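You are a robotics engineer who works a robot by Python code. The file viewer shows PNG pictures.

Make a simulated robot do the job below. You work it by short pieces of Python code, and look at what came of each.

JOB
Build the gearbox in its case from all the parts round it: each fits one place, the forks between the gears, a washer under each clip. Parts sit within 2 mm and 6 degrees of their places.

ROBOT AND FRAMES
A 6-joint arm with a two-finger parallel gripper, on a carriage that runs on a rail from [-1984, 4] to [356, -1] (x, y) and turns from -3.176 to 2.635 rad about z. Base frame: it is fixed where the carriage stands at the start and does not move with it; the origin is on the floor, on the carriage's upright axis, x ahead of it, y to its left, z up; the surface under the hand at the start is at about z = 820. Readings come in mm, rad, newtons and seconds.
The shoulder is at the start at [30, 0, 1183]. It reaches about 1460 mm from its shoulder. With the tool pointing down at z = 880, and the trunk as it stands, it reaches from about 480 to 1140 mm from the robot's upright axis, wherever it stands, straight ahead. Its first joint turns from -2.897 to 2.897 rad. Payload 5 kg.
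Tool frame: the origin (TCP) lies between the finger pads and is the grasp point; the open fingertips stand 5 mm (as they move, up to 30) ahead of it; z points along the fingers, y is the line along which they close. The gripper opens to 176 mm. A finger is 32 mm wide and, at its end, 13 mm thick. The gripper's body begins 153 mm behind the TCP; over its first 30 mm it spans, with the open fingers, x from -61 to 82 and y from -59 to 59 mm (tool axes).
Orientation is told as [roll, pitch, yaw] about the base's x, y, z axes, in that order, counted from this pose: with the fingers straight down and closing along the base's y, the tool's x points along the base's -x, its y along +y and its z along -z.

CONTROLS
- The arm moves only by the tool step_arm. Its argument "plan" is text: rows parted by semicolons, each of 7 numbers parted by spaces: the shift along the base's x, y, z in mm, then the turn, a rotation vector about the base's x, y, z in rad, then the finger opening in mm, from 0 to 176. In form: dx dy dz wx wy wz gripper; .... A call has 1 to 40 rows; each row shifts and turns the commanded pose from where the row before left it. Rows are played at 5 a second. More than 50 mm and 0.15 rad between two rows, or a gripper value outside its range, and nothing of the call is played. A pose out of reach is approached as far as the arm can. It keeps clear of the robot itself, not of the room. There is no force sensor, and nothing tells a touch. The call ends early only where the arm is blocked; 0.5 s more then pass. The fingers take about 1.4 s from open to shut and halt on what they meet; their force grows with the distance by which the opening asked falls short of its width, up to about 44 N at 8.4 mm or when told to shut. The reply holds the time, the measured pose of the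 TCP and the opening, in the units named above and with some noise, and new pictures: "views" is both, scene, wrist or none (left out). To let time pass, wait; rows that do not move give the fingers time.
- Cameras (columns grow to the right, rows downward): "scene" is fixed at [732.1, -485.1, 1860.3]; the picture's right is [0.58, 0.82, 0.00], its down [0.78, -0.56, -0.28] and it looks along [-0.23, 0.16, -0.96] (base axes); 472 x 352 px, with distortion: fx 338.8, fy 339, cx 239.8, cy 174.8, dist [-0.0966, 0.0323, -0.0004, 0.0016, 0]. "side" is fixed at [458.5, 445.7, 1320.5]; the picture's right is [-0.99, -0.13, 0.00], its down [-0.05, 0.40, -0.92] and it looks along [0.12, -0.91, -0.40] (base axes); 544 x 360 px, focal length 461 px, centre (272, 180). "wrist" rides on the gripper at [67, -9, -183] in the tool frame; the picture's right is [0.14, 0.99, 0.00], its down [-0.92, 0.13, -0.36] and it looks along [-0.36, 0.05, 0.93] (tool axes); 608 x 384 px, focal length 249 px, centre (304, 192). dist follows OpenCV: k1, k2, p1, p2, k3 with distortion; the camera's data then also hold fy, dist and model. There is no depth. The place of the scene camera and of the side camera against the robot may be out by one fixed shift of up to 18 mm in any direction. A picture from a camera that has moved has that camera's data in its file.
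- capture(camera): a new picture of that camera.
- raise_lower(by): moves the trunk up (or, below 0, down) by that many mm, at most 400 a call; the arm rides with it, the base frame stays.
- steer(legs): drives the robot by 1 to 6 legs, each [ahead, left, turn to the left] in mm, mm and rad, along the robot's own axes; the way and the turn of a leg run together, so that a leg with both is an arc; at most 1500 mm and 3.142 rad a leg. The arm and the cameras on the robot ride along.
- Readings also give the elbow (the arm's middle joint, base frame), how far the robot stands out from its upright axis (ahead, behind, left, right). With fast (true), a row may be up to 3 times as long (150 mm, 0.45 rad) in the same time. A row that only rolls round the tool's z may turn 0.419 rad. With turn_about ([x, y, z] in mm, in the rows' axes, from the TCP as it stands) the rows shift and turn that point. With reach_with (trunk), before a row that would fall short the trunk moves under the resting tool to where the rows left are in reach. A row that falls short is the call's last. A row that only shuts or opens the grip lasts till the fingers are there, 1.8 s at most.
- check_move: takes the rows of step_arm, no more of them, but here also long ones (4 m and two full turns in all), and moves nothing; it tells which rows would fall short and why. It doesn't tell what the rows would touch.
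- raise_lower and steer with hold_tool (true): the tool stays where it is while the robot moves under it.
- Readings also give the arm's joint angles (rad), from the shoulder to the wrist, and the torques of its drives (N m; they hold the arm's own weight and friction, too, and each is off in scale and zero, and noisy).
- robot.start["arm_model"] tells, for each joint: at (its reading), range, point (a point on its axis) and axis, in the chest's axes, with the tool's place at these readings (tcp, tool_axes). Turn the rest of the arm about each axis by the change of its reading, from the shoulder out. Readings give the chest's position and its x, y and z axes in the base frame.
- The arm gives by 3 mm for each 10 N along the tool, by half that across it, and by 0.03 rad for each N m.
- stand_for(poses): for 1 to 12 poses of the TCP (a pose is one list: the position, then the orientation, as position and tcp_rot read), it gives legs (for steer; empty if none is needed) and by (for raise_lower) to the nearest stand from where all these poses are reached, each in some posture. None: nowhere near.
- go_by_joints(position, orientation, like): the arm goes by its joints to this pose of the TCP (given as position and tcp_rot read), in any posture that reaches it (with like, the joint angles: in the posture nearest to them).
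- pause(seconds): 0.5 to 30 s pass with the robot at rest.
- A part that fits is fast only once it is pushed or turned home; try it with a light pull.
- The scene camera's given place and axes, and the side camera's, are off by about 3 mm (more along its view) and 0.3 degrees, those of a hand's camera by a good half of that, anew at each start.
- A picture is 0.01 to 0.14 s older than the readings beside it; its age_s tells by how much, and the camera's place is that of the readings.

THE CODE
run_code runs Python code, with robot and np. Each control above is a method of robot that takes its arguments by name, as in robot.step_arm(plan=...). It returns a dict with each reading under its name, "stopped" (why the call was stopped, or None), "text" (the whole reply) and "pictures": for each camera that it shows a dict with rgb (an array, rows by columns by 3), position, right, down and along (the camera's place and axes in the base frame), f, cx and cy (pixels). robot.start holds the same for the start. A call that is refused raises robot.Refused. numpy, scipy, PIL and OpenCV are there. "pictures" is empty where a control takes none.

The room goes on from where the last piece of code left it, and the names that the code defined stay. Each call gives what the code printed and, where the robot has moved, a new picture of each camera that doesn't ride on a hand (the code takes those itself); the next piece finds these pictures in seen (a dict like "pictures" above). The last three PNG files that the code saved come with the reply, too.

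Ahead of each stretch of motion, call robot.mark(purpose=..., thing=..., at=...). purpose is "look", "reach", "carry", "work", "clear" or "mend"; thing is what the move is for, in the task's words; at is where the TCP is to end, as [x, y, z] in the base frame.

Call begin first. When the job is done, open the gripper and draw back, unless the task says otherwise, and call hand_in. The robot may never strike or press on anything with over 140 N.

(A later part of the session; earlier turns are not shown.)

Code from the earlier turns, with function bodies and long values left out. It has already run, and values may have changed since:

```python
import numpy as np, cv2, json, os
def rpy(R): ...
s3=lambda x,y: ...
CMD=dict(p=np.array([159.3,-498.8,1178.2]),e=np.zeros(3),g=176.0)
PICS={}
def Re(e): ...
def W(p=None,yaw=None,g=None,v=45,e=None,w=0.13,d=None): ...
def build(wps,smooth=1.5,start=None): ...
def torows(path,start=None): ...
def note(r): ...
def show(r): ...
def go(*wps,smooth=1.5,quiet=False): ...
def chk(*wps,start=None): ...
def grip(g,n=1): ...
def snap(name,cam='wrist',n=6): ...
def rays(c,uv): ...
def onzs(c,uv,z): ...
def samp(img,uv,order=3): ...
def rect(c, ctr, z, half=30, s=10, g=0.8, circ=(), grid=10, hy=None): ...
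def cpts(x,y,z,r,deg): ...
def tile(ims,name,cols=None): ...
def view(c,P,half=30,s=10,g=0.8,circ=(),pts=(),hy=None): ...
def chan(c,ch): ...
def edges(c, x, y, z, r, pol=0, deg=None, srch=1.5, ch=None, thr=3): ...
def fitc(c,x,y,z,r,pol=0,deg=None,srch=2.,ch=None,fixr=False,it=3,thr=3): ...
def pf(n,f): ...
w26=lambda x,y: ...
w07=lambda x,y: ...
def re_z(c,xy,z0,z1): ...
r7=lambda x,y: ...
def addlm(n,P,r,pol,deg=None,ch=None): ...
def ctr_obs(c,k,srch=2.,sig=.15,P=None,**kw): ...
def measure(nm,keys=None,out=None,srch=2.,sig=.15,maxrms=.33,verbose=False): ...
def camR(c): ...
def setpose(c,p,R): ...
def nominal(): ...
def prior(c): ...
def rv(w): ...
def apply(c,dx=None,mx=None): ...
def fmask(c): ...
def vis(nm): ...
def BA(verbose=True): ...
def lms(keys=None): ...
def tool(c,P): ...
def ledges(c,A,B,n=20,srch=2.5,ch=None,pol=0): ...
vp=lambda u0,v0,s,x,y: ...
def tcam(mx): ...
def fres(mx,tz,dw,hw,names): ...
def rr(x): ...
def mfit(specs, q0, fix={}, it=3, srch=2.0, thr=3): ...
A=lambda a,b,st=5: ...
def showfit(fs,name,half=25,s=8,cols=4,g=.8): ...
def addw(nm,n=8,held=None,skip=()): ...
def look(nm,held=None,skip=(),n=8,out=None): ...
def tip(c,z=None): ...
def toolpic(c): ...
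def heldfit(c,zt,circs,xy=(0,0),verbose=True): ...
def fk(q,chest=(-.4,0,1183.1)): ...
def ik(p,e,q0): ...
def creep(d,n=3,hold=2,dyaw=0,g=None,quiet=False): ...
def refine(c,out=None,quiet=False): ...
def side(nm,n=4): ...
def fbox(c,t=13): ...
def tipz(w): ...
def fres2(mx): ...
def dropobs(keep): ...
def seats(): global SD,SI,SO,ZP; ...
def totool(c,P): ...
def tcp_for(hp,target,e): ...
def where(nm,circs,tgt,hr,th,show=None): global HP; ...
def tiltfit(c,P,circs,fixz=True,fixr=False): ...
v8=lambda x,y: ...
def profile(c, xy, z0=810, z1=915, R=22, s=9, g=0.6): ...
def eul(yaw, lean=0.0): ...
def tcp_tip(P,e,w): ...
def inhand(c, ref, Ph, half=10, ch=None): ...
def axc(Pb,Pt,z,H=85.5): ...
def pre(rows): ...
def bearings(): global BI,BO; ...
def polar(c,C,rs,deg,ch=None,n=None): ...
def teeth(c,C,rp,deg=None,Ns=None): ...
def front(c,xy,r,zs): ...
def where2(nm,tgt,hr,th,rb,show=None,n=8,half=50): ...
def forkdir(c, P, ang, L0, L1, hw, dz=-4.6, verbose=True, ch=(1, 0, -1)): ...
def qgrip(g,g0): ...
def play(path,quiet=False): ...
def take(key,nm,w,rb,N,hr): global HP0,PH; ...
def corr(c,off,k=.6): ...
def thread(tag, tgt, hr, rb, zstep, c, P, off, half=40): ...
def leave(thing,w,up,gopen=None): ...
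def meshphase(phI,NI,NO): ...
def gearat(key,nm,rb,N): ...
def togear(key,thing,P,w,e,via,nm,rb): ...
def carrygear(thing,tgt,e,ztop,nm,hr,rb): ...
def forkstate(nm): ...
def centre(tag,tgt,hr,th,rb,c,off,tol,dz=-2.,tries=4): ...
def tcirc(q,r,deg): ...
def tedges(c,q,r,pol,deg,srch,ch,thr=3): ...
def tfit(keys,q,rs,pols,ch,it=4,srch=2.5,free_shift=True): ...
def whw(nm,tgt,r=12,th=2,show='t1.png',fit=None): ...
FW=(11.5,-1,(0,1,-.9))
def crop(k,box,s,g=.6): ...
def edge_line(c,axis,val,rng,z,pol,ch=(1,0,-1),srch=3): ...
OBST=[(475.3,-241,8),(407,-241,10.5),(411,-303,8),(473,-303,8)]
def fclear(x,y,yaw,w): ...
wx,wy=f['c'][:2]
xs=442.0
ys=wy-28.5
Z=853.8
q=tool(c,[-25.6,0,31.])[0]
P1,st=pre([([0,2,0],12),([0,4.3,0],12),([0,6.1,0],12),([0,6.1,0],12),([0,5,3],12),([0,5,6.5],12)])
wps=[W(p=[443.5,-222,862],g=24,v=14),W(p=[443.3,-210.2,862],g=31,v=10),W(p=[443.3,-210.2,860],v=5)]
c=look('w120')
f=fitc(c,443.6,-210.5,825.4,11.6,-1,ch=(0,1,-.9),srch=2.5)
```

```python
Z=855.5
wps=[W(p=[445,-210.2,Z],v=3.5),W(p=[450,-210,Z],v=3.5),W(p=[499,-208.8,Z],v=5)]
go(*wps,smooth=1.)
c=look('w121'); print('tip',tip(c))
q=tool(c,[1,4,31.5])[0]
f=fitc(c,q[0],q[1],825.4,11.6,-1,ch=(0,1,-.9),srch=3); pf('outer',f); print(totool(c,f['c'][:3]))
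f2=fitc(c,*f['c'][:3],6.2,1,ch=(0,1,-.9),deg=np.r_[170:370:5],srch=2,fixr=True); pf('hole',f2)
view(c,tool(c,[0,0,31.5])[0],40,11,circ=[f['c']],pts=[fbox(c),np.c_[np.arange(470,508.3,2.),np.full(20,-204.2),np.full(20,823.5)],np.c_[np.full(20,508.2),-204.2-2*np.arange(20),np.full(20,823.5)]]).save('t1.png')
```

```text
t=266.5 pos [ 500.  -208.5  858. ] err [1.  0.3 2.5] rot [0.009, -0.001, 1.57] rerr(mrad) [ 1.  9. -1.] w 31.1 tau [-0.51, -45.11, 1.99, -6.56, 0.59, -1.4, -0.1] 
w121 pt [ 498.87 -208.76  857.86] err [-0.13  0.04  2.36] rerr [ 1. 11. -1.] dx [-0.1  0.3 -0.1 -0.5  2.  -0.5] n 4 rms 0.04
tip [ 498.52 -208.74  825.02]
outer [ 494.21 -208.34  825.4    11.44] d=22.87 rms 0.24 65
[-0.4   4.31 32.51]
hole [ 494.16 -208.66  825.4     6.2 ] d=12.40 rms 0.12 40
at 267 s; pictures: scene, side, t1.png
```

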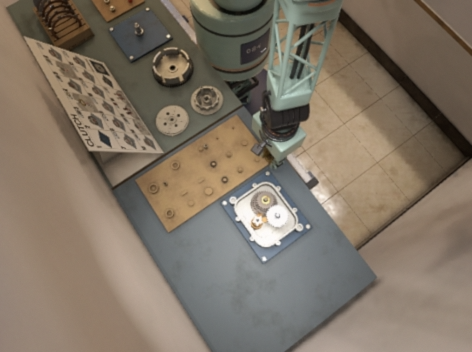

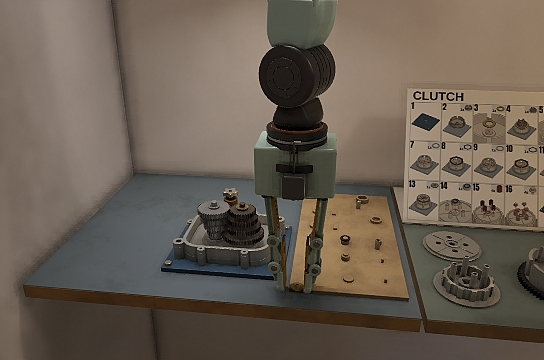

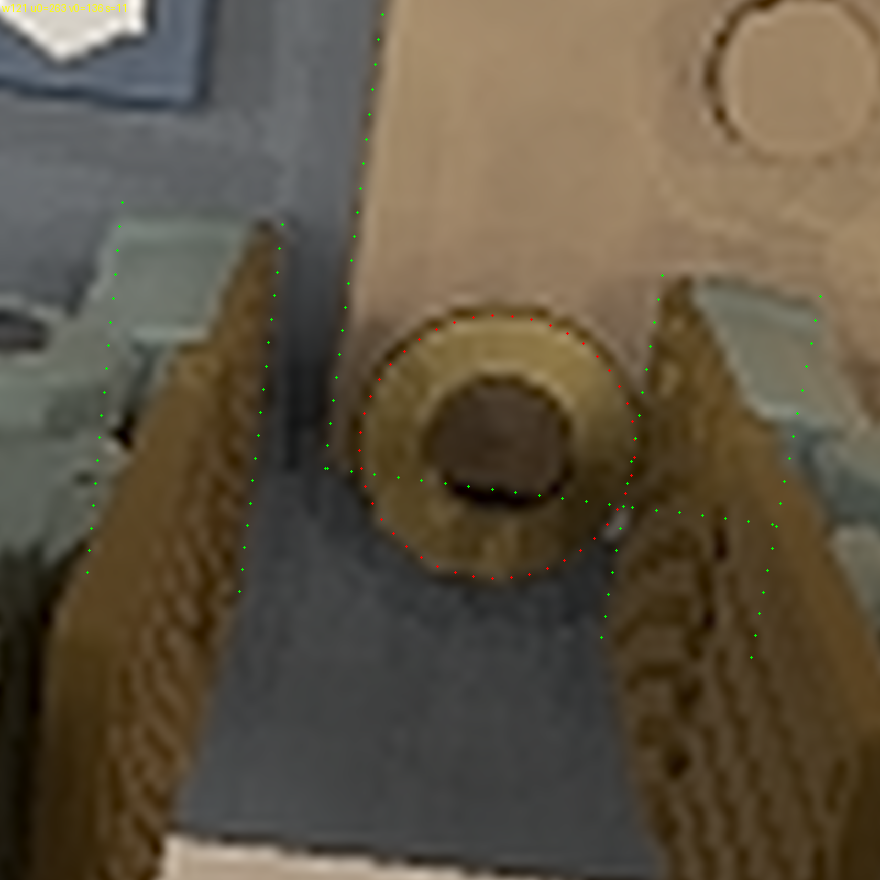

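```python
P1,st=pre([([2.5,-.3,0],31),([5,-.6,0],31),([7.2,-.9,0],31),([7.2,-.9,0],31),([4.5,-1,2],31),([3.5,-1,4],31)])
play(P1)
c=look('w122'); print('tip',tip(c))
f=fitc(c,501.6,-209.2,825.4,11.6,-1,ch=(0,1,-.9),srch=3); pf('outer',f); print(totool(c,f['c'][:3]))
f2=fitc(c,*f['c'][:3],6.2,1,ch=(0,1,-.9),deg=np.r_[130:320:5],srch=2,fixr=True); pf('hole',f2)
EDG=[np.c_[np.arange(470,508.3,2.),np.full(20,-204.2),np.full(20,823.5)],np.c_[np.full(20,508.2),-204.2-2*np.arange(20),np.full(20,823.5)]]
print('east',edge_line(c,0,508.2,(-240,-226),823.5,-1))
view(c,tool(c,[0,0,31.5])[0],40,11,circ=[f['c']],pts=[fbox(c)]+EDG).save('t1.png')
```

```text
t=268.1 pos [ 505.1 -210.1  859.4] err [ 2.6 -0.3 -0.1] rot [0.0, 0.002, 1.571] rerr(mrad) [-2. -0.  0.] w 30.8 tau [-0.24, -48.54, 2.02, -4.56, 0.55, -0.44, 0.04] 
w122 pt [ 504.15 -210.02  859.12] err [ 1.65 -0.22 -0.38] rerr [-1.  0. -1.] dx [-0.3  0.5 -0.3  0.2  1.1 -0.8] n 4 rms 0.03
tip [ 504.14 -210.06  826.29]
outer [ 501.03 -210.5   825.4    11.61] d=23.23 rms 0.20 71
[ 0.43  3.1  33.72]
hole [ 500.67 -210.58  825.4     6.2 ] d=12.40 rms 0.14 36
east (np.float64(508.29999999999995), np.float64(0.06029265362903964))
at 268 s; pictures: scene, side, t1.png
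```

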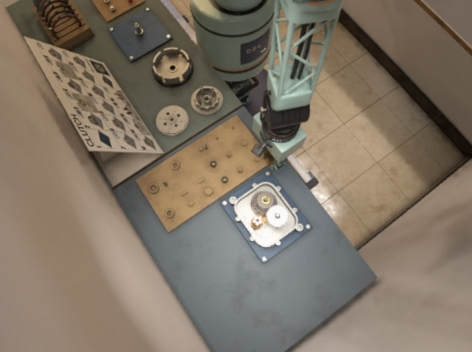

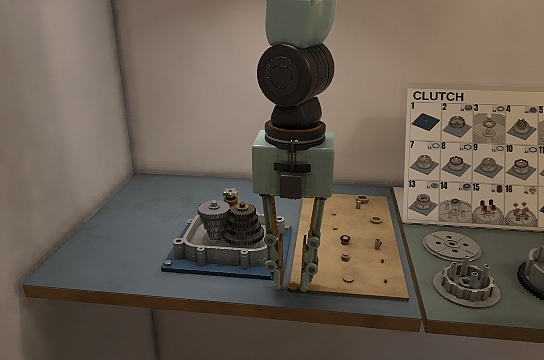

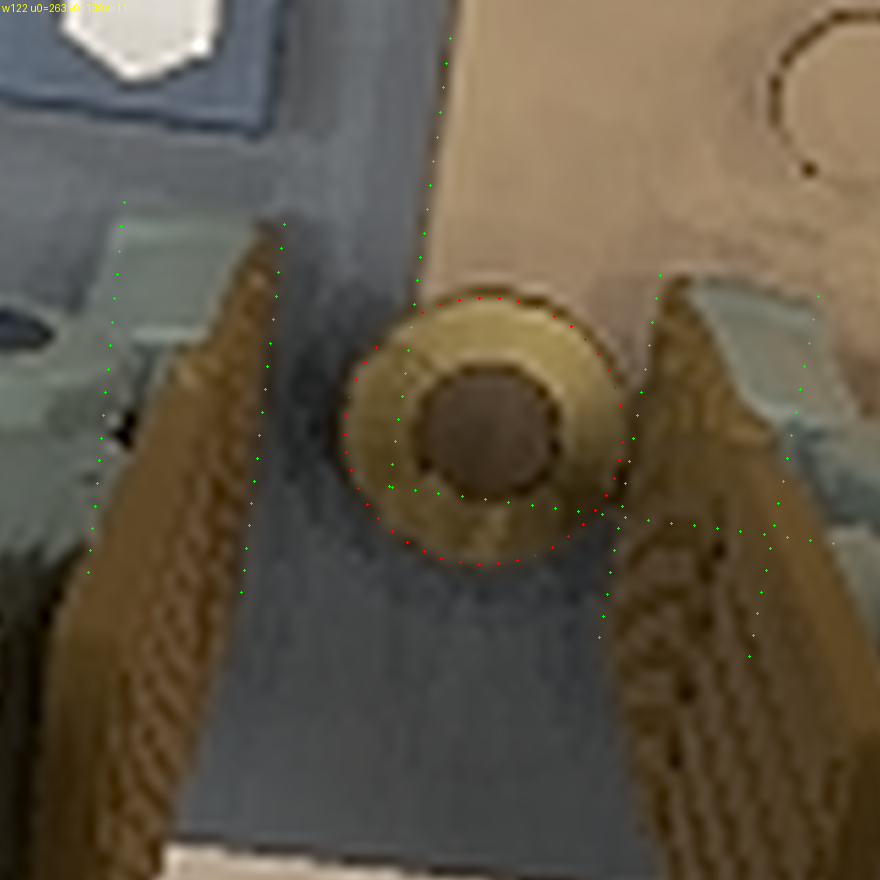

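```python
P1,st=pre([([.5,0,-2],31),([1.5,0,-3.6],31),([3.6,.3,-3.6],31),([5.6,1.3,-3.6],31),([5.6,1.3,-3.6],31),([3,1.3,-1.5],31),([1.5,1.3,.7],31)])
play(P1)
c=look('w123'); print('tip',tip(c))
f=fitc(c,503,-209.5,825.4,11.6,-1,ch=(0,1,-.9),srch=3); pf('outer',f); print(totool(c,f['c'][:3]))
f2=fitc(c,*f['c'][:3],6.2,1,ch=(0,1,-.9),deg=np.r_[130:320:5],srch=2,fixr=True); pf('hole',f2)
print('east',edge_line(c,0,508.2,(-240,-226),823.5,-1))
view(c,tool(c,[0,0,31.5])[0],40,11,circ=[f['c']],pts=[fbox(c)]+EDG).save('t1.png')
```

```text
t=269.8 pos [ 506.1 -209.2  860.9] err [ 2.1 -0.7  0.7] rot [-0.002, 0.002, 1.571] rerr(mrad) [-2. -2.  0.] w 30.8 tau [-0.58, -48.67, 1.19, -3.82, 0.4, -0.36, -0.04] 
w123 pt [ 504.81 -209.25  860.92] err [ 0.81 -0.75  0.72] rerr [-2. -1. -1.] dx [-0.6  0.5  0.2 -0.1  1.7 -0.8] n 4 rms 0.05
tip [ 504.84 -209.31  828.09]
outer [ 503.97 -209.94  825.4    11.64] d=23.28 rms 0.17 72
[ 0.63  0.87 35.52]
hole [ 503.55 -209.96  825.4     6.2 ] d=12.40 rms 0.17 38
east (np.float64(508.4), np.float64(0.04573660169595931))
at 270 s; pictures: scene, side, t1.png
```

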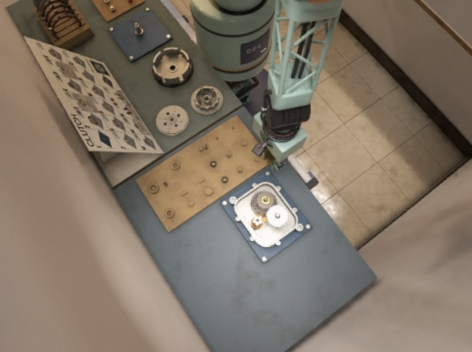

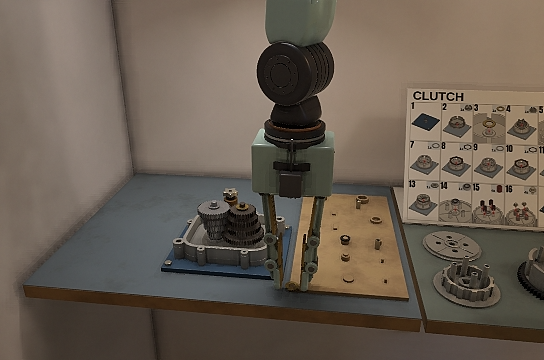

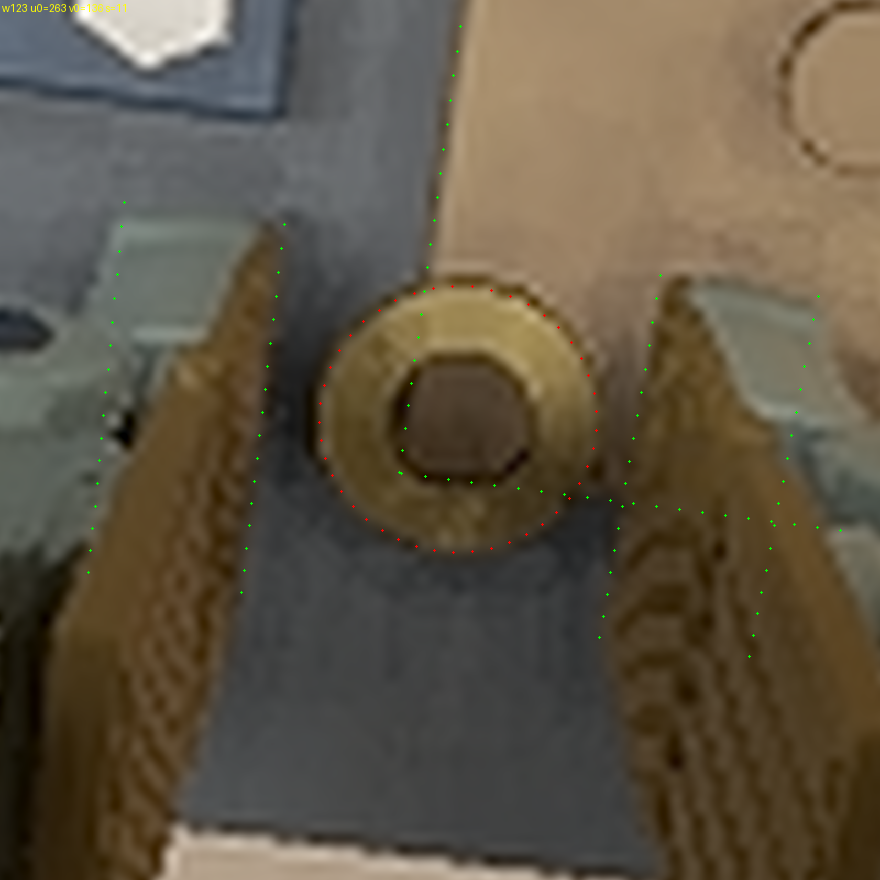

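```python
QW=np.array([503.7,-209.8,825.4]); e=eul(np.radians(43),0)
HPW=np.array([12.4,0,tipz(24.2)-7.3+.8])
Pg=tcp_for(HPW,QW,e); print('Pg',Pg)
robot.mark(purpose='reach',thing='washer',at=list(np.round(Pg,1)))
wps=[W(p=[Pg[0],Pg[1],862],e=e,g=27.6,v=6,w=.14),W(p=[Pg[0],Pg[1],860.5],v=5)]
go(*wps,smooth=1.)
c=look('w124'); print('tip',tip(c))
f=fitc(c,*QW,11.6,-1,ch=(0,1,-.9),srch=2); pf('outer',f); print(totool(c,f['c'][:3]),'want',HPW)
f2=fitc(c,*QW,6.2,1,ch=(0,1,-.9),deg=np.r_[130:320:5],srch=2,fixr=True); pf('hole',f2)
print('east',edge_line(c,0,508.2,(-240,-228),823.5,-1),'north',edge_line(c,1,-204.2,(470,484),823.5,-1))
PL=[np.c_[np.arange(522,550,2.),np.full(14,-232.5),np.full(14,825.6)],np.c_[np.full(14,522),-232.5-2*np.arange(14),np.full(14,825.6)]]
view(c,tool(c,[6,0,31.5])[0],45,10,circ=[f['c']],pts=[fbox(c)]+EDG+PL).save('t1.png')
```

```text
Pg [ 512.77 -201.34  851.3 ]
t=271.8 pos [ 512.3 -202.   861.4] err [-0.47 -0.66  0.9 ] rot [-0.002, 0.003, 0.752] rerr(mrad) [-4.  1.  2.] w 28.0 tau [0.81, -49.91, 2.7, -5.06, 0.4, -0.4, -0.06] 
w124 pt [ 512.63 -202.21  860.87] err [-0.14 -0.87  0.37] rerr [-4.  0.  1.] dx [0. 0. 0. 0. 0. 0.] n 0 
tip [ 512.62 -202.33  828.2 ]
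outer [ 504.02 -211.1   825.4    11.7 ] d=23.40 rms 0.16 72
[12.27 -0.53 35.5 ] want [12.4  0.  25.9]
hole [ 503.55 -211.3   825.4     6.2 ] d=12.40 rms 0.16 38
east (np.float64(508.34999999999997), np.float64(0.044876373392797736)) north (np.float64(-205.4), np.float64(0.027893748842518672))
at 272 s; pictures: scene, side, t1.png
```

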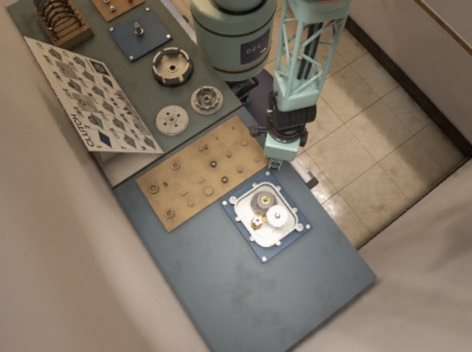

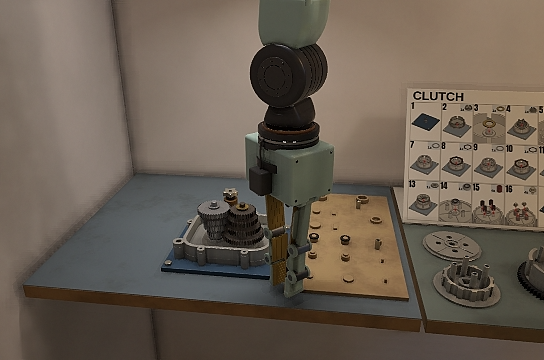

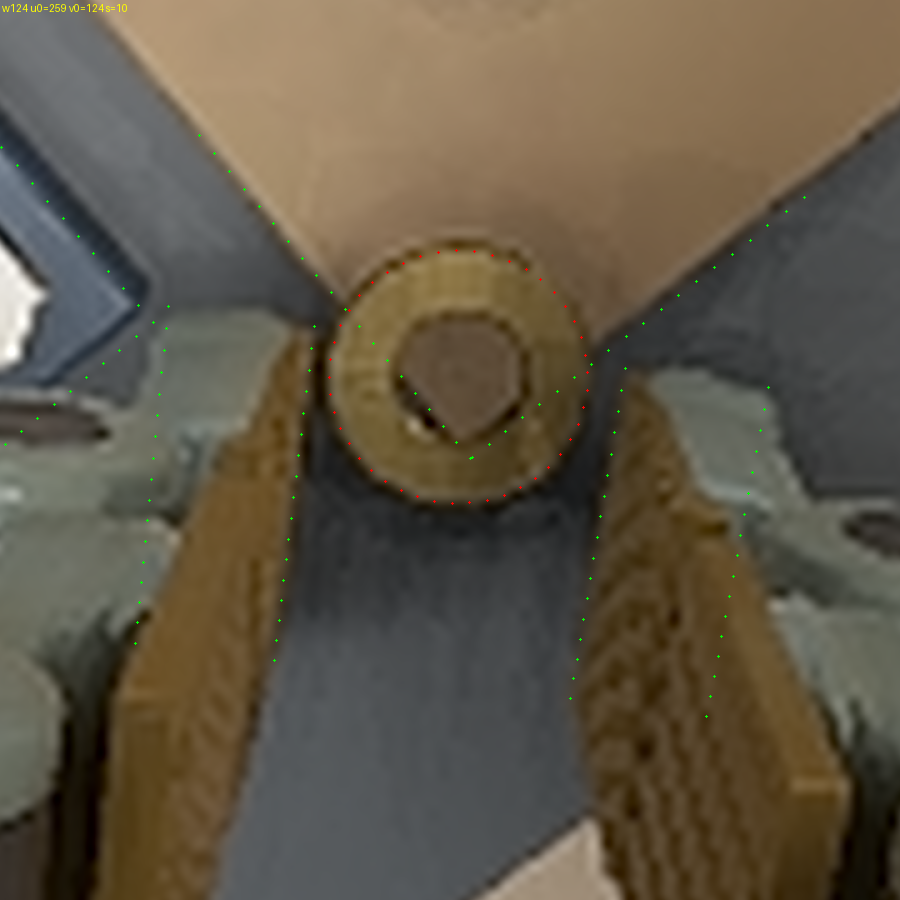

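```python
creep([0,0,-9.5],3,1)
c=look('w125'); print('tip',tip(c))
q=tool(c,[12.3,0,26])[0]
f=fitc(c,q[0],q[1],825.4,11.6,-1,ch=(0,1,-.9),srch=2.5); pf('outer',f); print(totool(c,f['c'][:3]),'want',HPW)
f2=fitc(c,*f['c'][:3],6.2,1,ch=(0,1,-.9),deg=np.r_[130:320:5],srch=2,fixr=True); pf('hole',f2); print(totool(c,f2['c'][:3]))
print('east',edge_line(c,0,508.2,(-240,-228),823.5,-1),'north',edge_line(c,1,-204.2,(470,484),823.5,-1))
view(c,tool(c,[6,0,31.5])[0],45,10,circ=[f['c']],pts=[fbox(c)]).save('t1.png')
```

```text
t=272.9 pos [ 512.5 -202.2  849.6] err [-0.27 -0.86 -1.4 ] rot [-0.002, 0.002, 0.754] rerr(mrad) [-3.  0.  4.] w 27.4 tau [1.13, -49.59, 0.48, -4.33, 0.17, -0.23, 0.06] 
w125 pt [ 512.97 -202.55  850.77] err [ 0.2  -1.21 -0.23] rerr [-2.  0.  4.] dx [ 0.5  0.4  0.1 -0.1  0.   0.7] n 1 rms 0.01
tip [ 512.96 -202.61  818.15]
outer [ 503.8  -209.88  825.4    11.62] d=23.25 rms 0.18 71
[11.67  0.98 25.39] want [12.4  0.  25.9]
hole [ 503.29 -210.1   825.4     6.2 ] d=12.40 rms 0.15 38
[12.18  1.17 25.39]
east (np.float64(508.025), np.float64(0.037267799624979545)) north (np.float64(-204.2), np.float64(0.0585757838102049))
at 273 s; pictures: scene, side, t1.png
```

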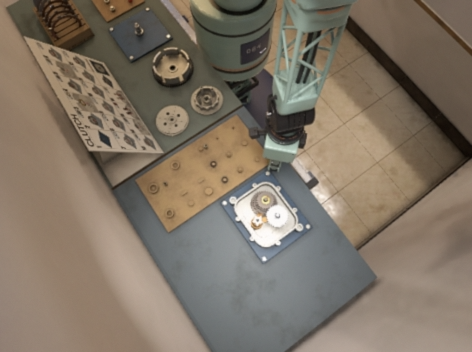

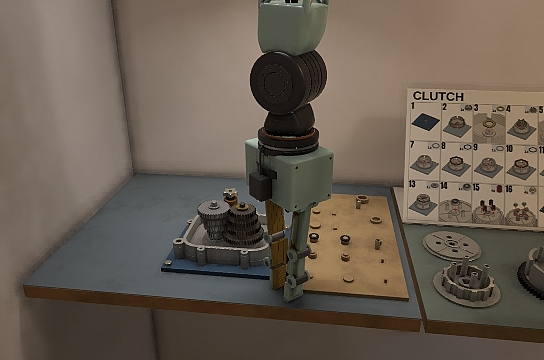

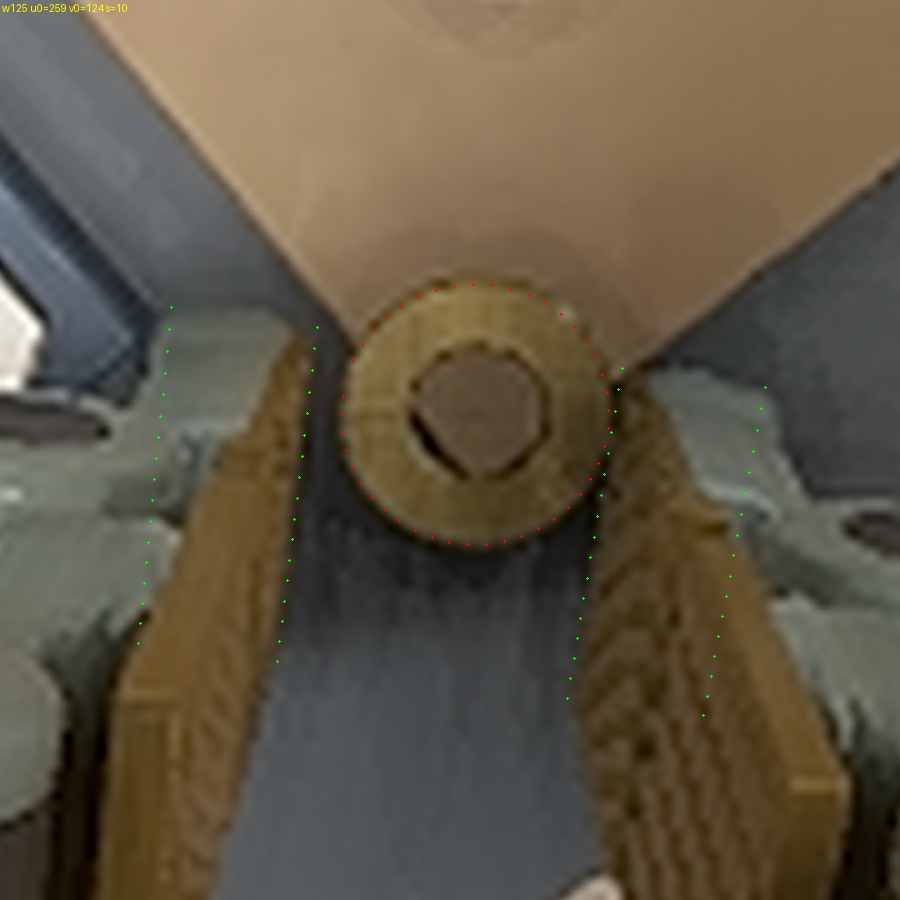

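```python
dl=np.array([-.6,1.1,.5])
P1,st=pre([(dl,27.6),(dl*1.001,27.6),(dl,19.5),(dl,19.5)])
play(P1)
c=look('w126'); print('tip',tip(c))
q=tool(c,[12.,0,26])[0]
f=fitc(c,q[0],q[1],825.4,11.6,-1,ch=(0,1,-.9),srch=2.5); pf('outer',f); print(totool(c,f['c'][:3]))
f2=fitc(c,*f['c'][:3],6.2,1,ch=(0,1,-.9),deg=np.r_[130:320:5],srch=2,fixr=True); pf('hole',f2); print(totool(c,f2['c'][:3]))
view(c,tool(c,[6,0,31.5])[0],45,10,circ=[f['c']],pts=[fbox(c)]).save('t1.png')
```

```text
t=274.3 pos [ 513.1 -201.8  851.6] err [ 0.93 -1.56  0.1 ] rot [-0.002, 0.002, 0.75] rerr(mrad) [-3.  0. -0.] w 23.6 tau [-0.08, -47.36, 1.77, -3.06, 0.36, -0.32, 0.12] 
w126 pt [ 512.67 -200.93  851.75] err [ 0.5  -0.69  0.25] rerr [-2.  0. -1.] dx [-0.1  0.1 -0.1  0.1  0.  -0. ] n 1 rms 0.00
tip [ 512.67 -200.99  819.4 ]
outer [ 503.44 -209.57  825.4    11.58] d=23.16 rms 0.19 62
[12.6  -0.   26.37]
hole [ 503.07 -209.84  825.4     6.2 ] d=12.40 rms 0.21 38
[13.06  0.05 26.37]
at 274 s; pictures: scene, side, t1.png
```

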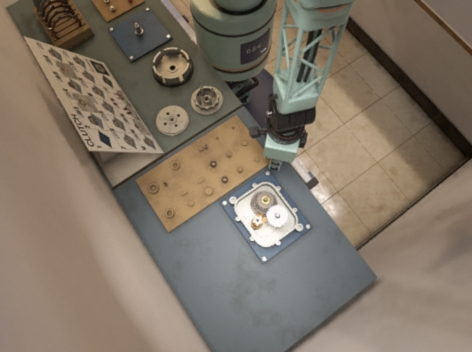

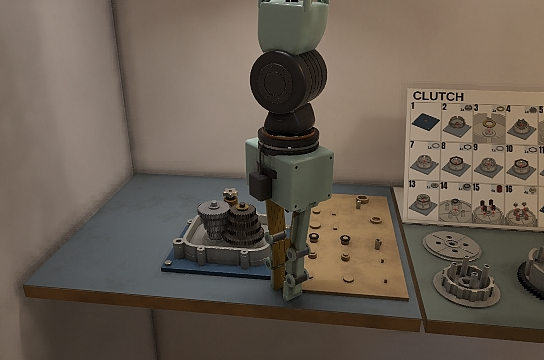

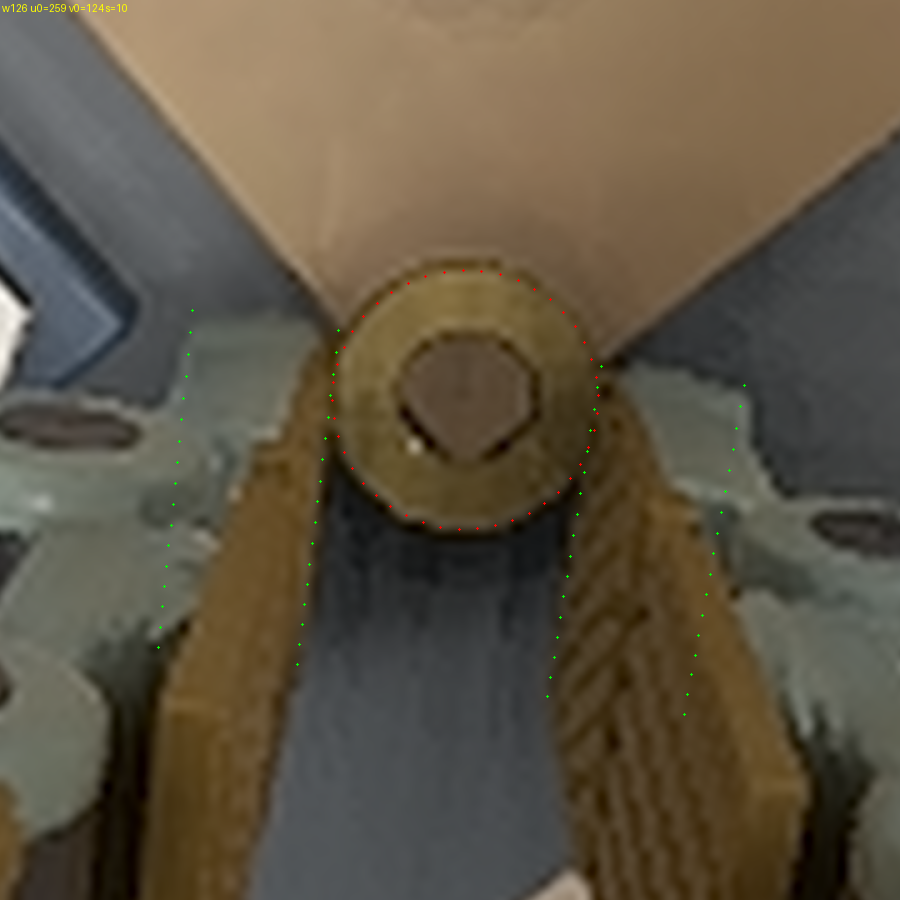

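```python
HP0=np.array([12.8,0,26.4]); TI=np.array([661.4,-314.5])
e=eul(np.radians(20),0)
robot.mark(purpose='carry',thing='washer',at=list(np.round(tcp_for(HP0,[TI[0],TI[1],919],e),1)))
go(W(d=[0,0,10],v=6),W(d=[-2,-8,8],v=10),smooth=1.)
c,P,off=whw('w127',TI,fit=FW); d=side('d127')
tile([view(c,P,32,12,circ=[(*P,12)]),view(d,P,24,16)],'t1.png')
```

```text
t=275.6 pos [ 510.6 -209.4  869.2] err [ 0.43 -1.16 -0.3 ] rot [-0.001, 0.0, 0.747] rerr(mrad) [-1. -1. -3.] w 23.6 tau [-0.31, -47.42, 1.62, -6.09, 0.91, -0.14, -0.35] 
w127 pt [ 510.45 -208.74  868.62] err [ 0.28 -0.5  -0.88] rerr [-1. -1. -2.] dx [ 0.3  0.8 -0.   0.1 -0.   0.6] n 1 rms 0.01
held top [ 501.08 -217.48  842.23] OFF [-160.32   97.02] bottom 840.23 tips 836.27  | fit in tool [12.82  0.02 26.4 ] d 23.53 rms 0.28
at 276 s; pictures: scene, side, t1.png
```

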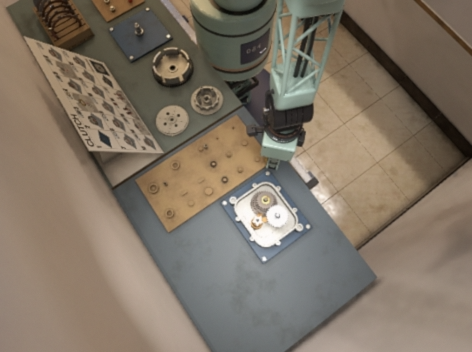

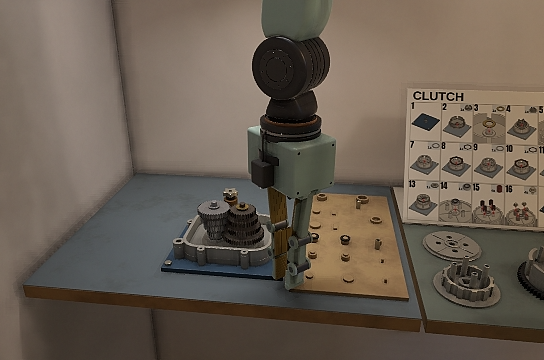

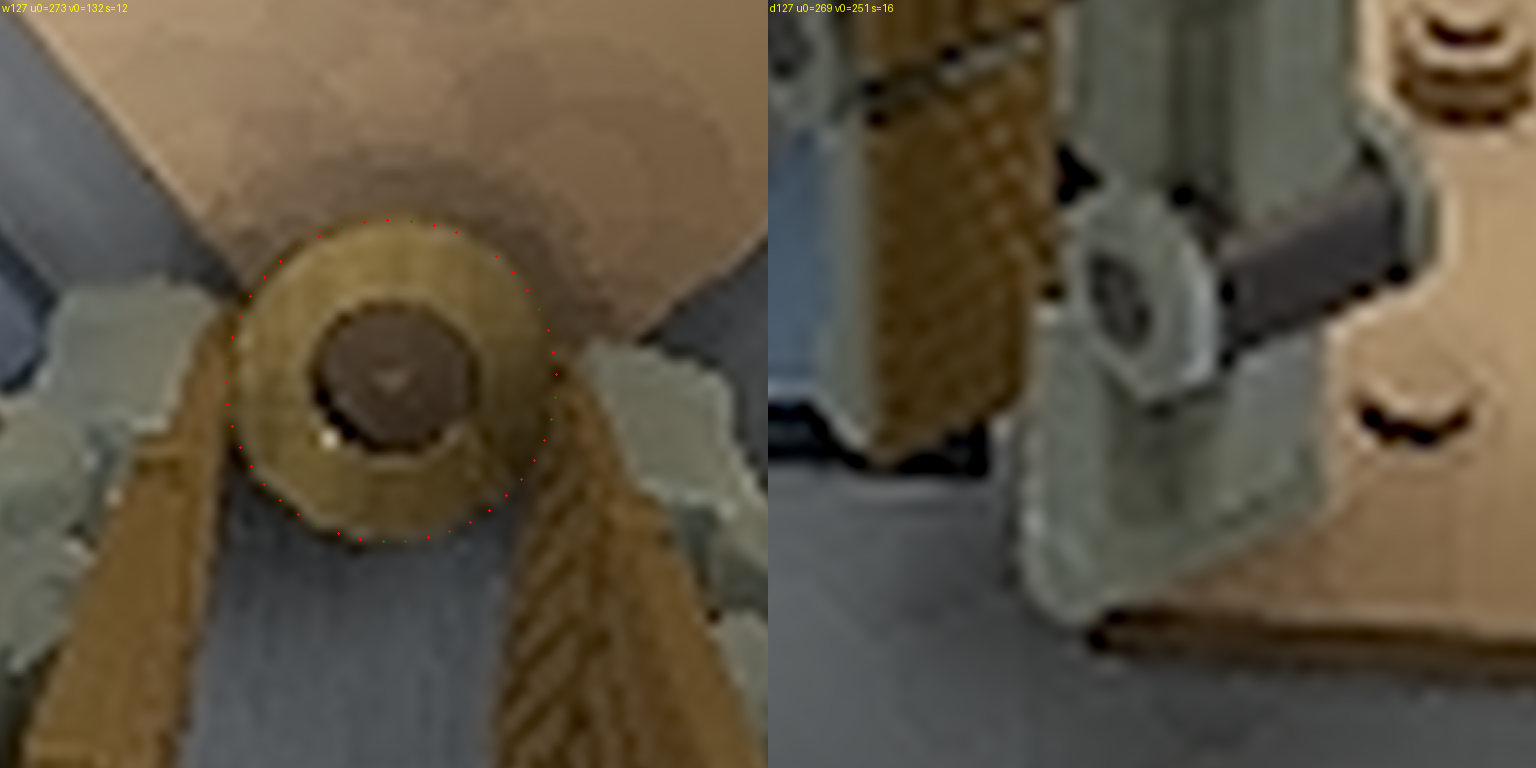

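```python
Pt=tcp_for(HP0,[TI[0],TI[1],934.5],e)
wps=[W(p=[520,-218,925],v=30),W(p=[570,-245,970],yaw=np.radians(33),v=35),W(p=Pt+[-8,5,7],e=e,v=35),W(p=Pt,v=8)]
print(chk(*wps))
go(*wps)
c,P,off=whw('w128',TI,fit=FW)
for kk in ['w99','w100','w101','w102','w103','w128']:
    try: pf('I '+kk,fitc(PICS[kk],661.4,-314.7,923.5,4.5,-1,srch=1.5))
    except Exception as ex: print(kk,ex)
tile([view(c,P,32,12,circ=[(*P,12),(TI[0],TI[1],923.5,4.5)]),view(PICS['w103'],[*TI,923.5],20,19,circ=[(TI[0],TI[1],923.5,4.5)])],'t1.png')
```

```text
every row is in reach
t=278.2 pos [ 673.1 -310.1  962.9] err [-0.33  0.02  2.  ] rot [-0.001, -0.001, 0.348] rerr(mrad) [-1. -1. -1.] w 23.6 tau [0.18, -56.23, 1.39, -14.11, 0.45, -0.49, -0.16] 
w128 pt [ 673.34 -310.06  961.8 ] err [-0.09  0.06  0.9 ] rerr [ 0. -2. -1.] dx [ 0.4 -0.2 -1.2  0.6 -0.8 -0.2] n 6 rms 0.04
held top [ 661.37 -314.41  935.37] OFF [-0.03  0.09] bottom 933.37 tips 929.45  | fit in tool [13.15 -0.37 26.4 ] d 23.61 rms 0.31
I w99 [ 661.74 -314.94  923.5     4.81] d=9.62 rms 0.43 25
I w100 [ 661.46 -315.49  923.5     4.46] d=8.93 rms 0.68 30
I w101 [ 662.89 -315.05  923.5     4.25] d=8.49 rms 0.47 28
I w102 [ 660.91 -314.43  923.5     4.18] d=8.37 rms 0.52 26
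I w103 [ 661.25 -314.51  923.5     4.94] d=9.89 rms 0.64 58
I w128 [ 660.98 -314.31  923.5     5.  ] d=10.01 rms 0.46 47
at 278 s; pictures: scene, side, t1.png
```

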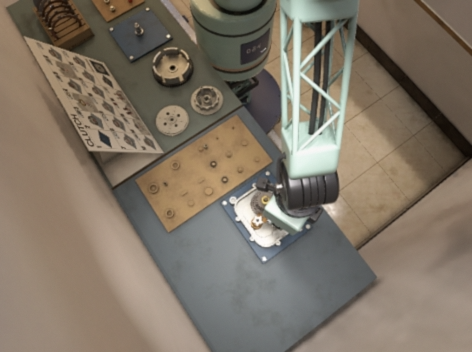

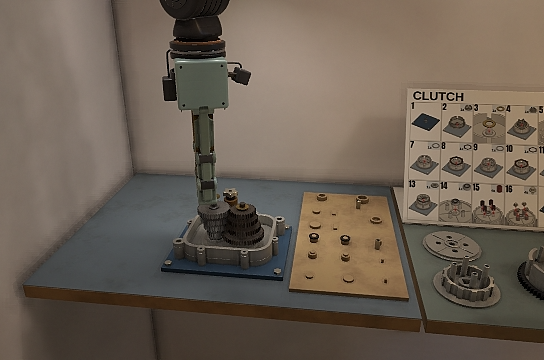

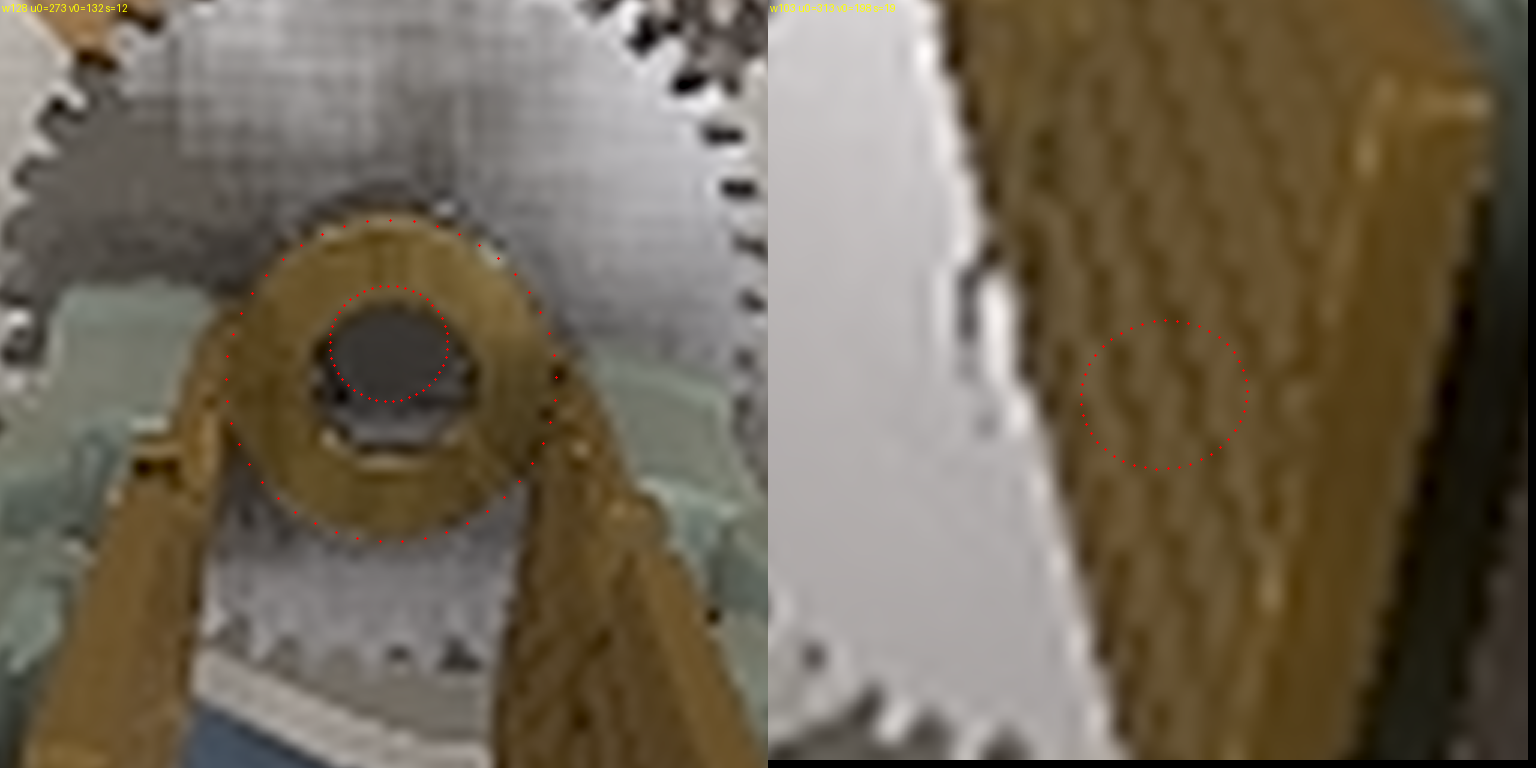

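```python
creep([0,0,-8],3,1)
c,P,off=whw('w129',TI,fit=FW)
```

```text
t=279.0 pos [ 673.8 -311.   952.9] err [ 0.37 -0.88  0.  ] rot [-0.001, -0.003, 0.348] rerr(mrad) [ 0. -3. -1.] w 23.6 tau [-0.04, -57.62, 1.04, -12.51, 0.26, -0.5, -0.07] 
w129 pt [ 673.81 -310.68  952.8 ] err [ 0.39 -0.56 -0.1 ] rerr [ 2. -4. -2.] dx [ 0.3  0.5 -0.3  1.1 -0.9 -0.3] n 6 rms 0.06
held top [ 661.88 -315.    926.35] OFF [ 0.48 -0.5 ] bottom 924.35 tips 920.45  | fit in tool [13.06 -0.23 26.4 ] d 23.76 rms 0.32
at 279 s; pictures: scene, side, t1.png
```

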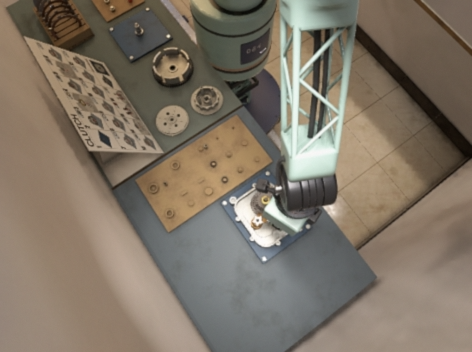

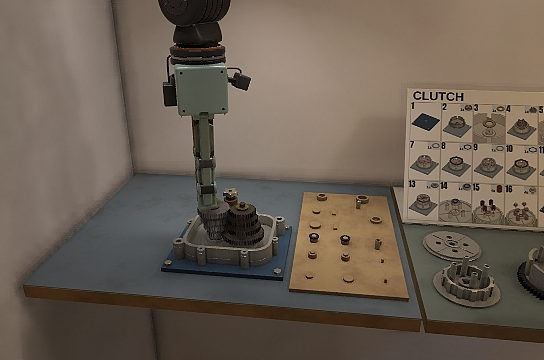

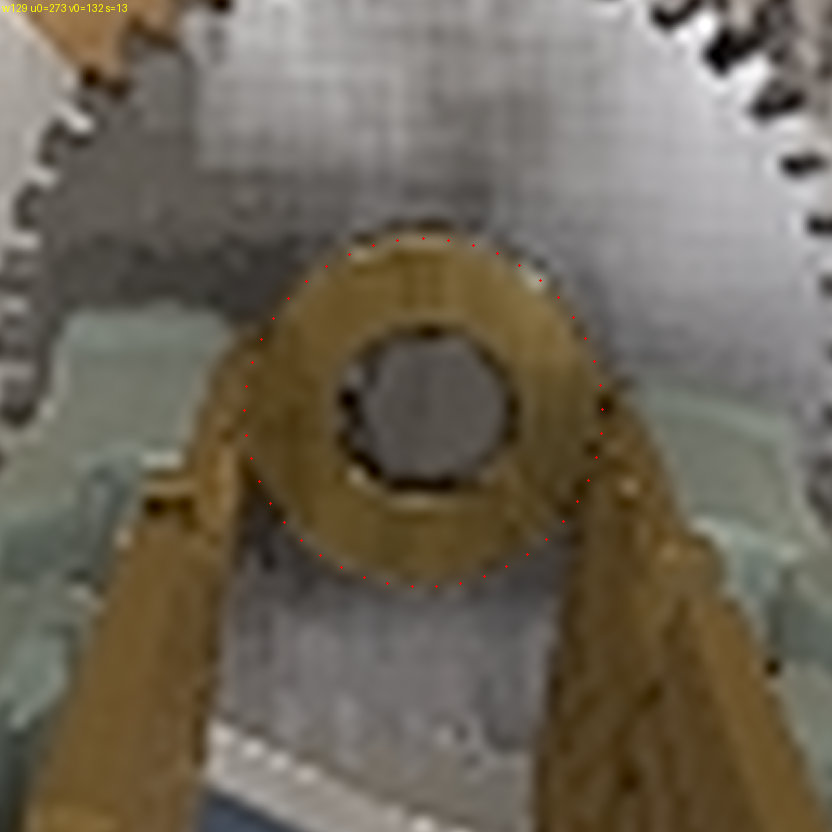

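```python
P1,st=pre([([-.3,.5,-.5],19.5),([-.35,.55,-1.5],19.5),([-.35,.55,-3],19.5),([-.35,.55,-4.8],19.5),([-.35,.55,-6.3],19.5),([-.35,.55,-6.3],19.5)])
play(P1)
c,P,off=whw('w130',TI,fit=FW)
```

```text
t=280.3 pos [ 674.3 -310.9  947.1] err [ 1.22 -1.33  0.5 ] rot [-0.001, -0.003, 0.348] rerr(mrad) [ 0. -3. -1.] w 23.6 tau [1.03, -56.57, 0.9, -12.12, 0.29, -0.37, -0.08] 
w130 pt [ 673.63 -309.92  947.04] err [ 0.55 -0.35  0.44] rerr [ 1. -3. -2.] dx [-0.5  0.3 -0.6  0.8  0.6 -0.6] n 6 rms 0.10
held top [ 661.67 -314.24  920.6 ] OFF [0.27 0.26] bottom 918.60 tips 914.69  | fit in tool [12.94 -0.19 26.4 ] d 23.95 rms 0.33
at 280 s; pictures: scene, side, t1.png
```

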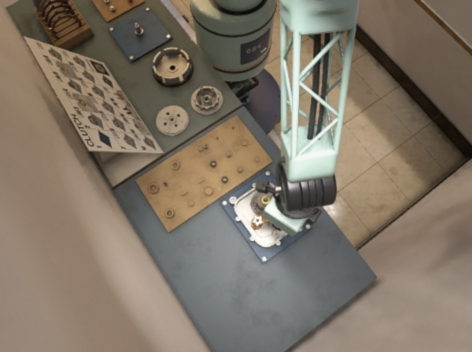

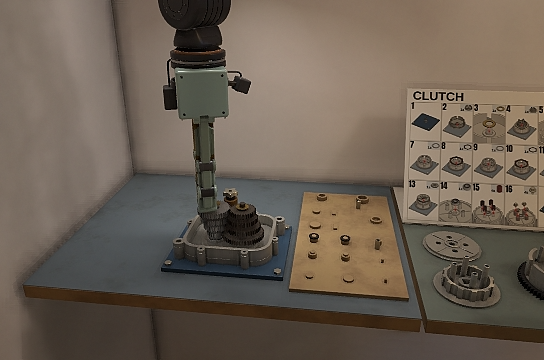

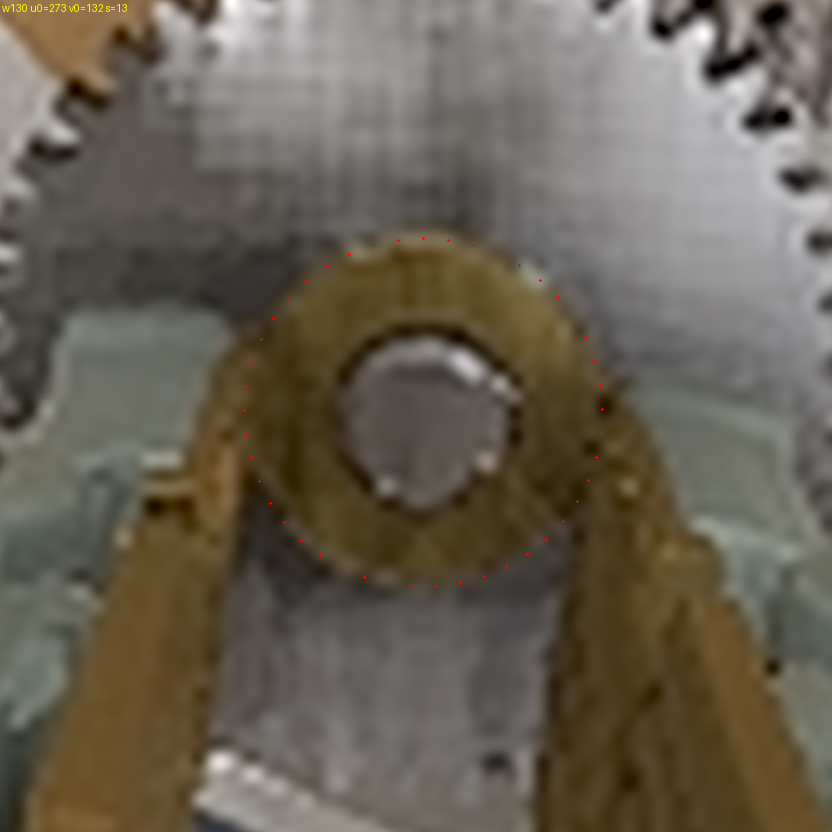

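```python
leave('washer',23.6,20,32)
c=look('w131')
e=eul(np.radians(10),0)
P=tcp_tip([472.9,-364.3,846],e,32)
wps=[W(p=[545,-350,CMD['p'][2]],v=45),W(p=[P[0]+8,P[1],935],e=e,v=40),W(p=P+[0,0,12],v=25),W(p=P,v=12)]
print(chk(*wps))
robot.mark(purpose='reach',thing='clip',at=list(np.round(tcp_tip([472.9,-364.3,831],e,20.5),1)))
go(*wps)
c2=look('w132'); d=side('d132',12)
f=fitc(c2,472.9,-364.3,835.2,10.2,1); pf('clip1',f); print(totool(c2,f['c'][:3]))
tile([view(c,[*TI,917],40,10),view(c2,[472.9,-364.3,835.2],40,10,circ=[f['c']],pts=[fbox(c2)])],'t1.png')
tile([view(PICS['d111b'],[472.9,-364.3,831],14,28,g=.6),view(PICS['d111b'],[473,-303,831],14,28,g=.6)],'t2.png')
```

```text
w131 pt [ 673.99 -309.2   966.47] err [ 0.91  0.38 -1.13] rerr [ 0. -5. -1.] dx [ 0.1  0.5  0.1  0.7 -0.6 -0.1] n 6 rms 0.09
every row is in reach
t=284.3 pos [ 474.3 -365.8  878.8] err [ 1.4 -1.5 -0.1] rot [0.004, 0.003, 0.175] rerr(mrad) [3. 4. 0.] w 32.0 tau [-0.63, -52.09, 1.59, -6.15, 0.52, -0.25, -0.14] 
w132 pt [ 472.56 -364.75  878.94] err [-0.34 -0.45  0.04] rerr [ 5.  4. -1.] dx [-0.1  0.7 -0.1  0.5  0.1 -0.6] n 3 rms 0.04
clip1 [ 472.89 -364.34  835.2    10.28] d=20.56 rms 0.18 72
[-0.52  0.12 43.74]
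at 284 s; pictures: scene, side, t1.png, t2.png
```

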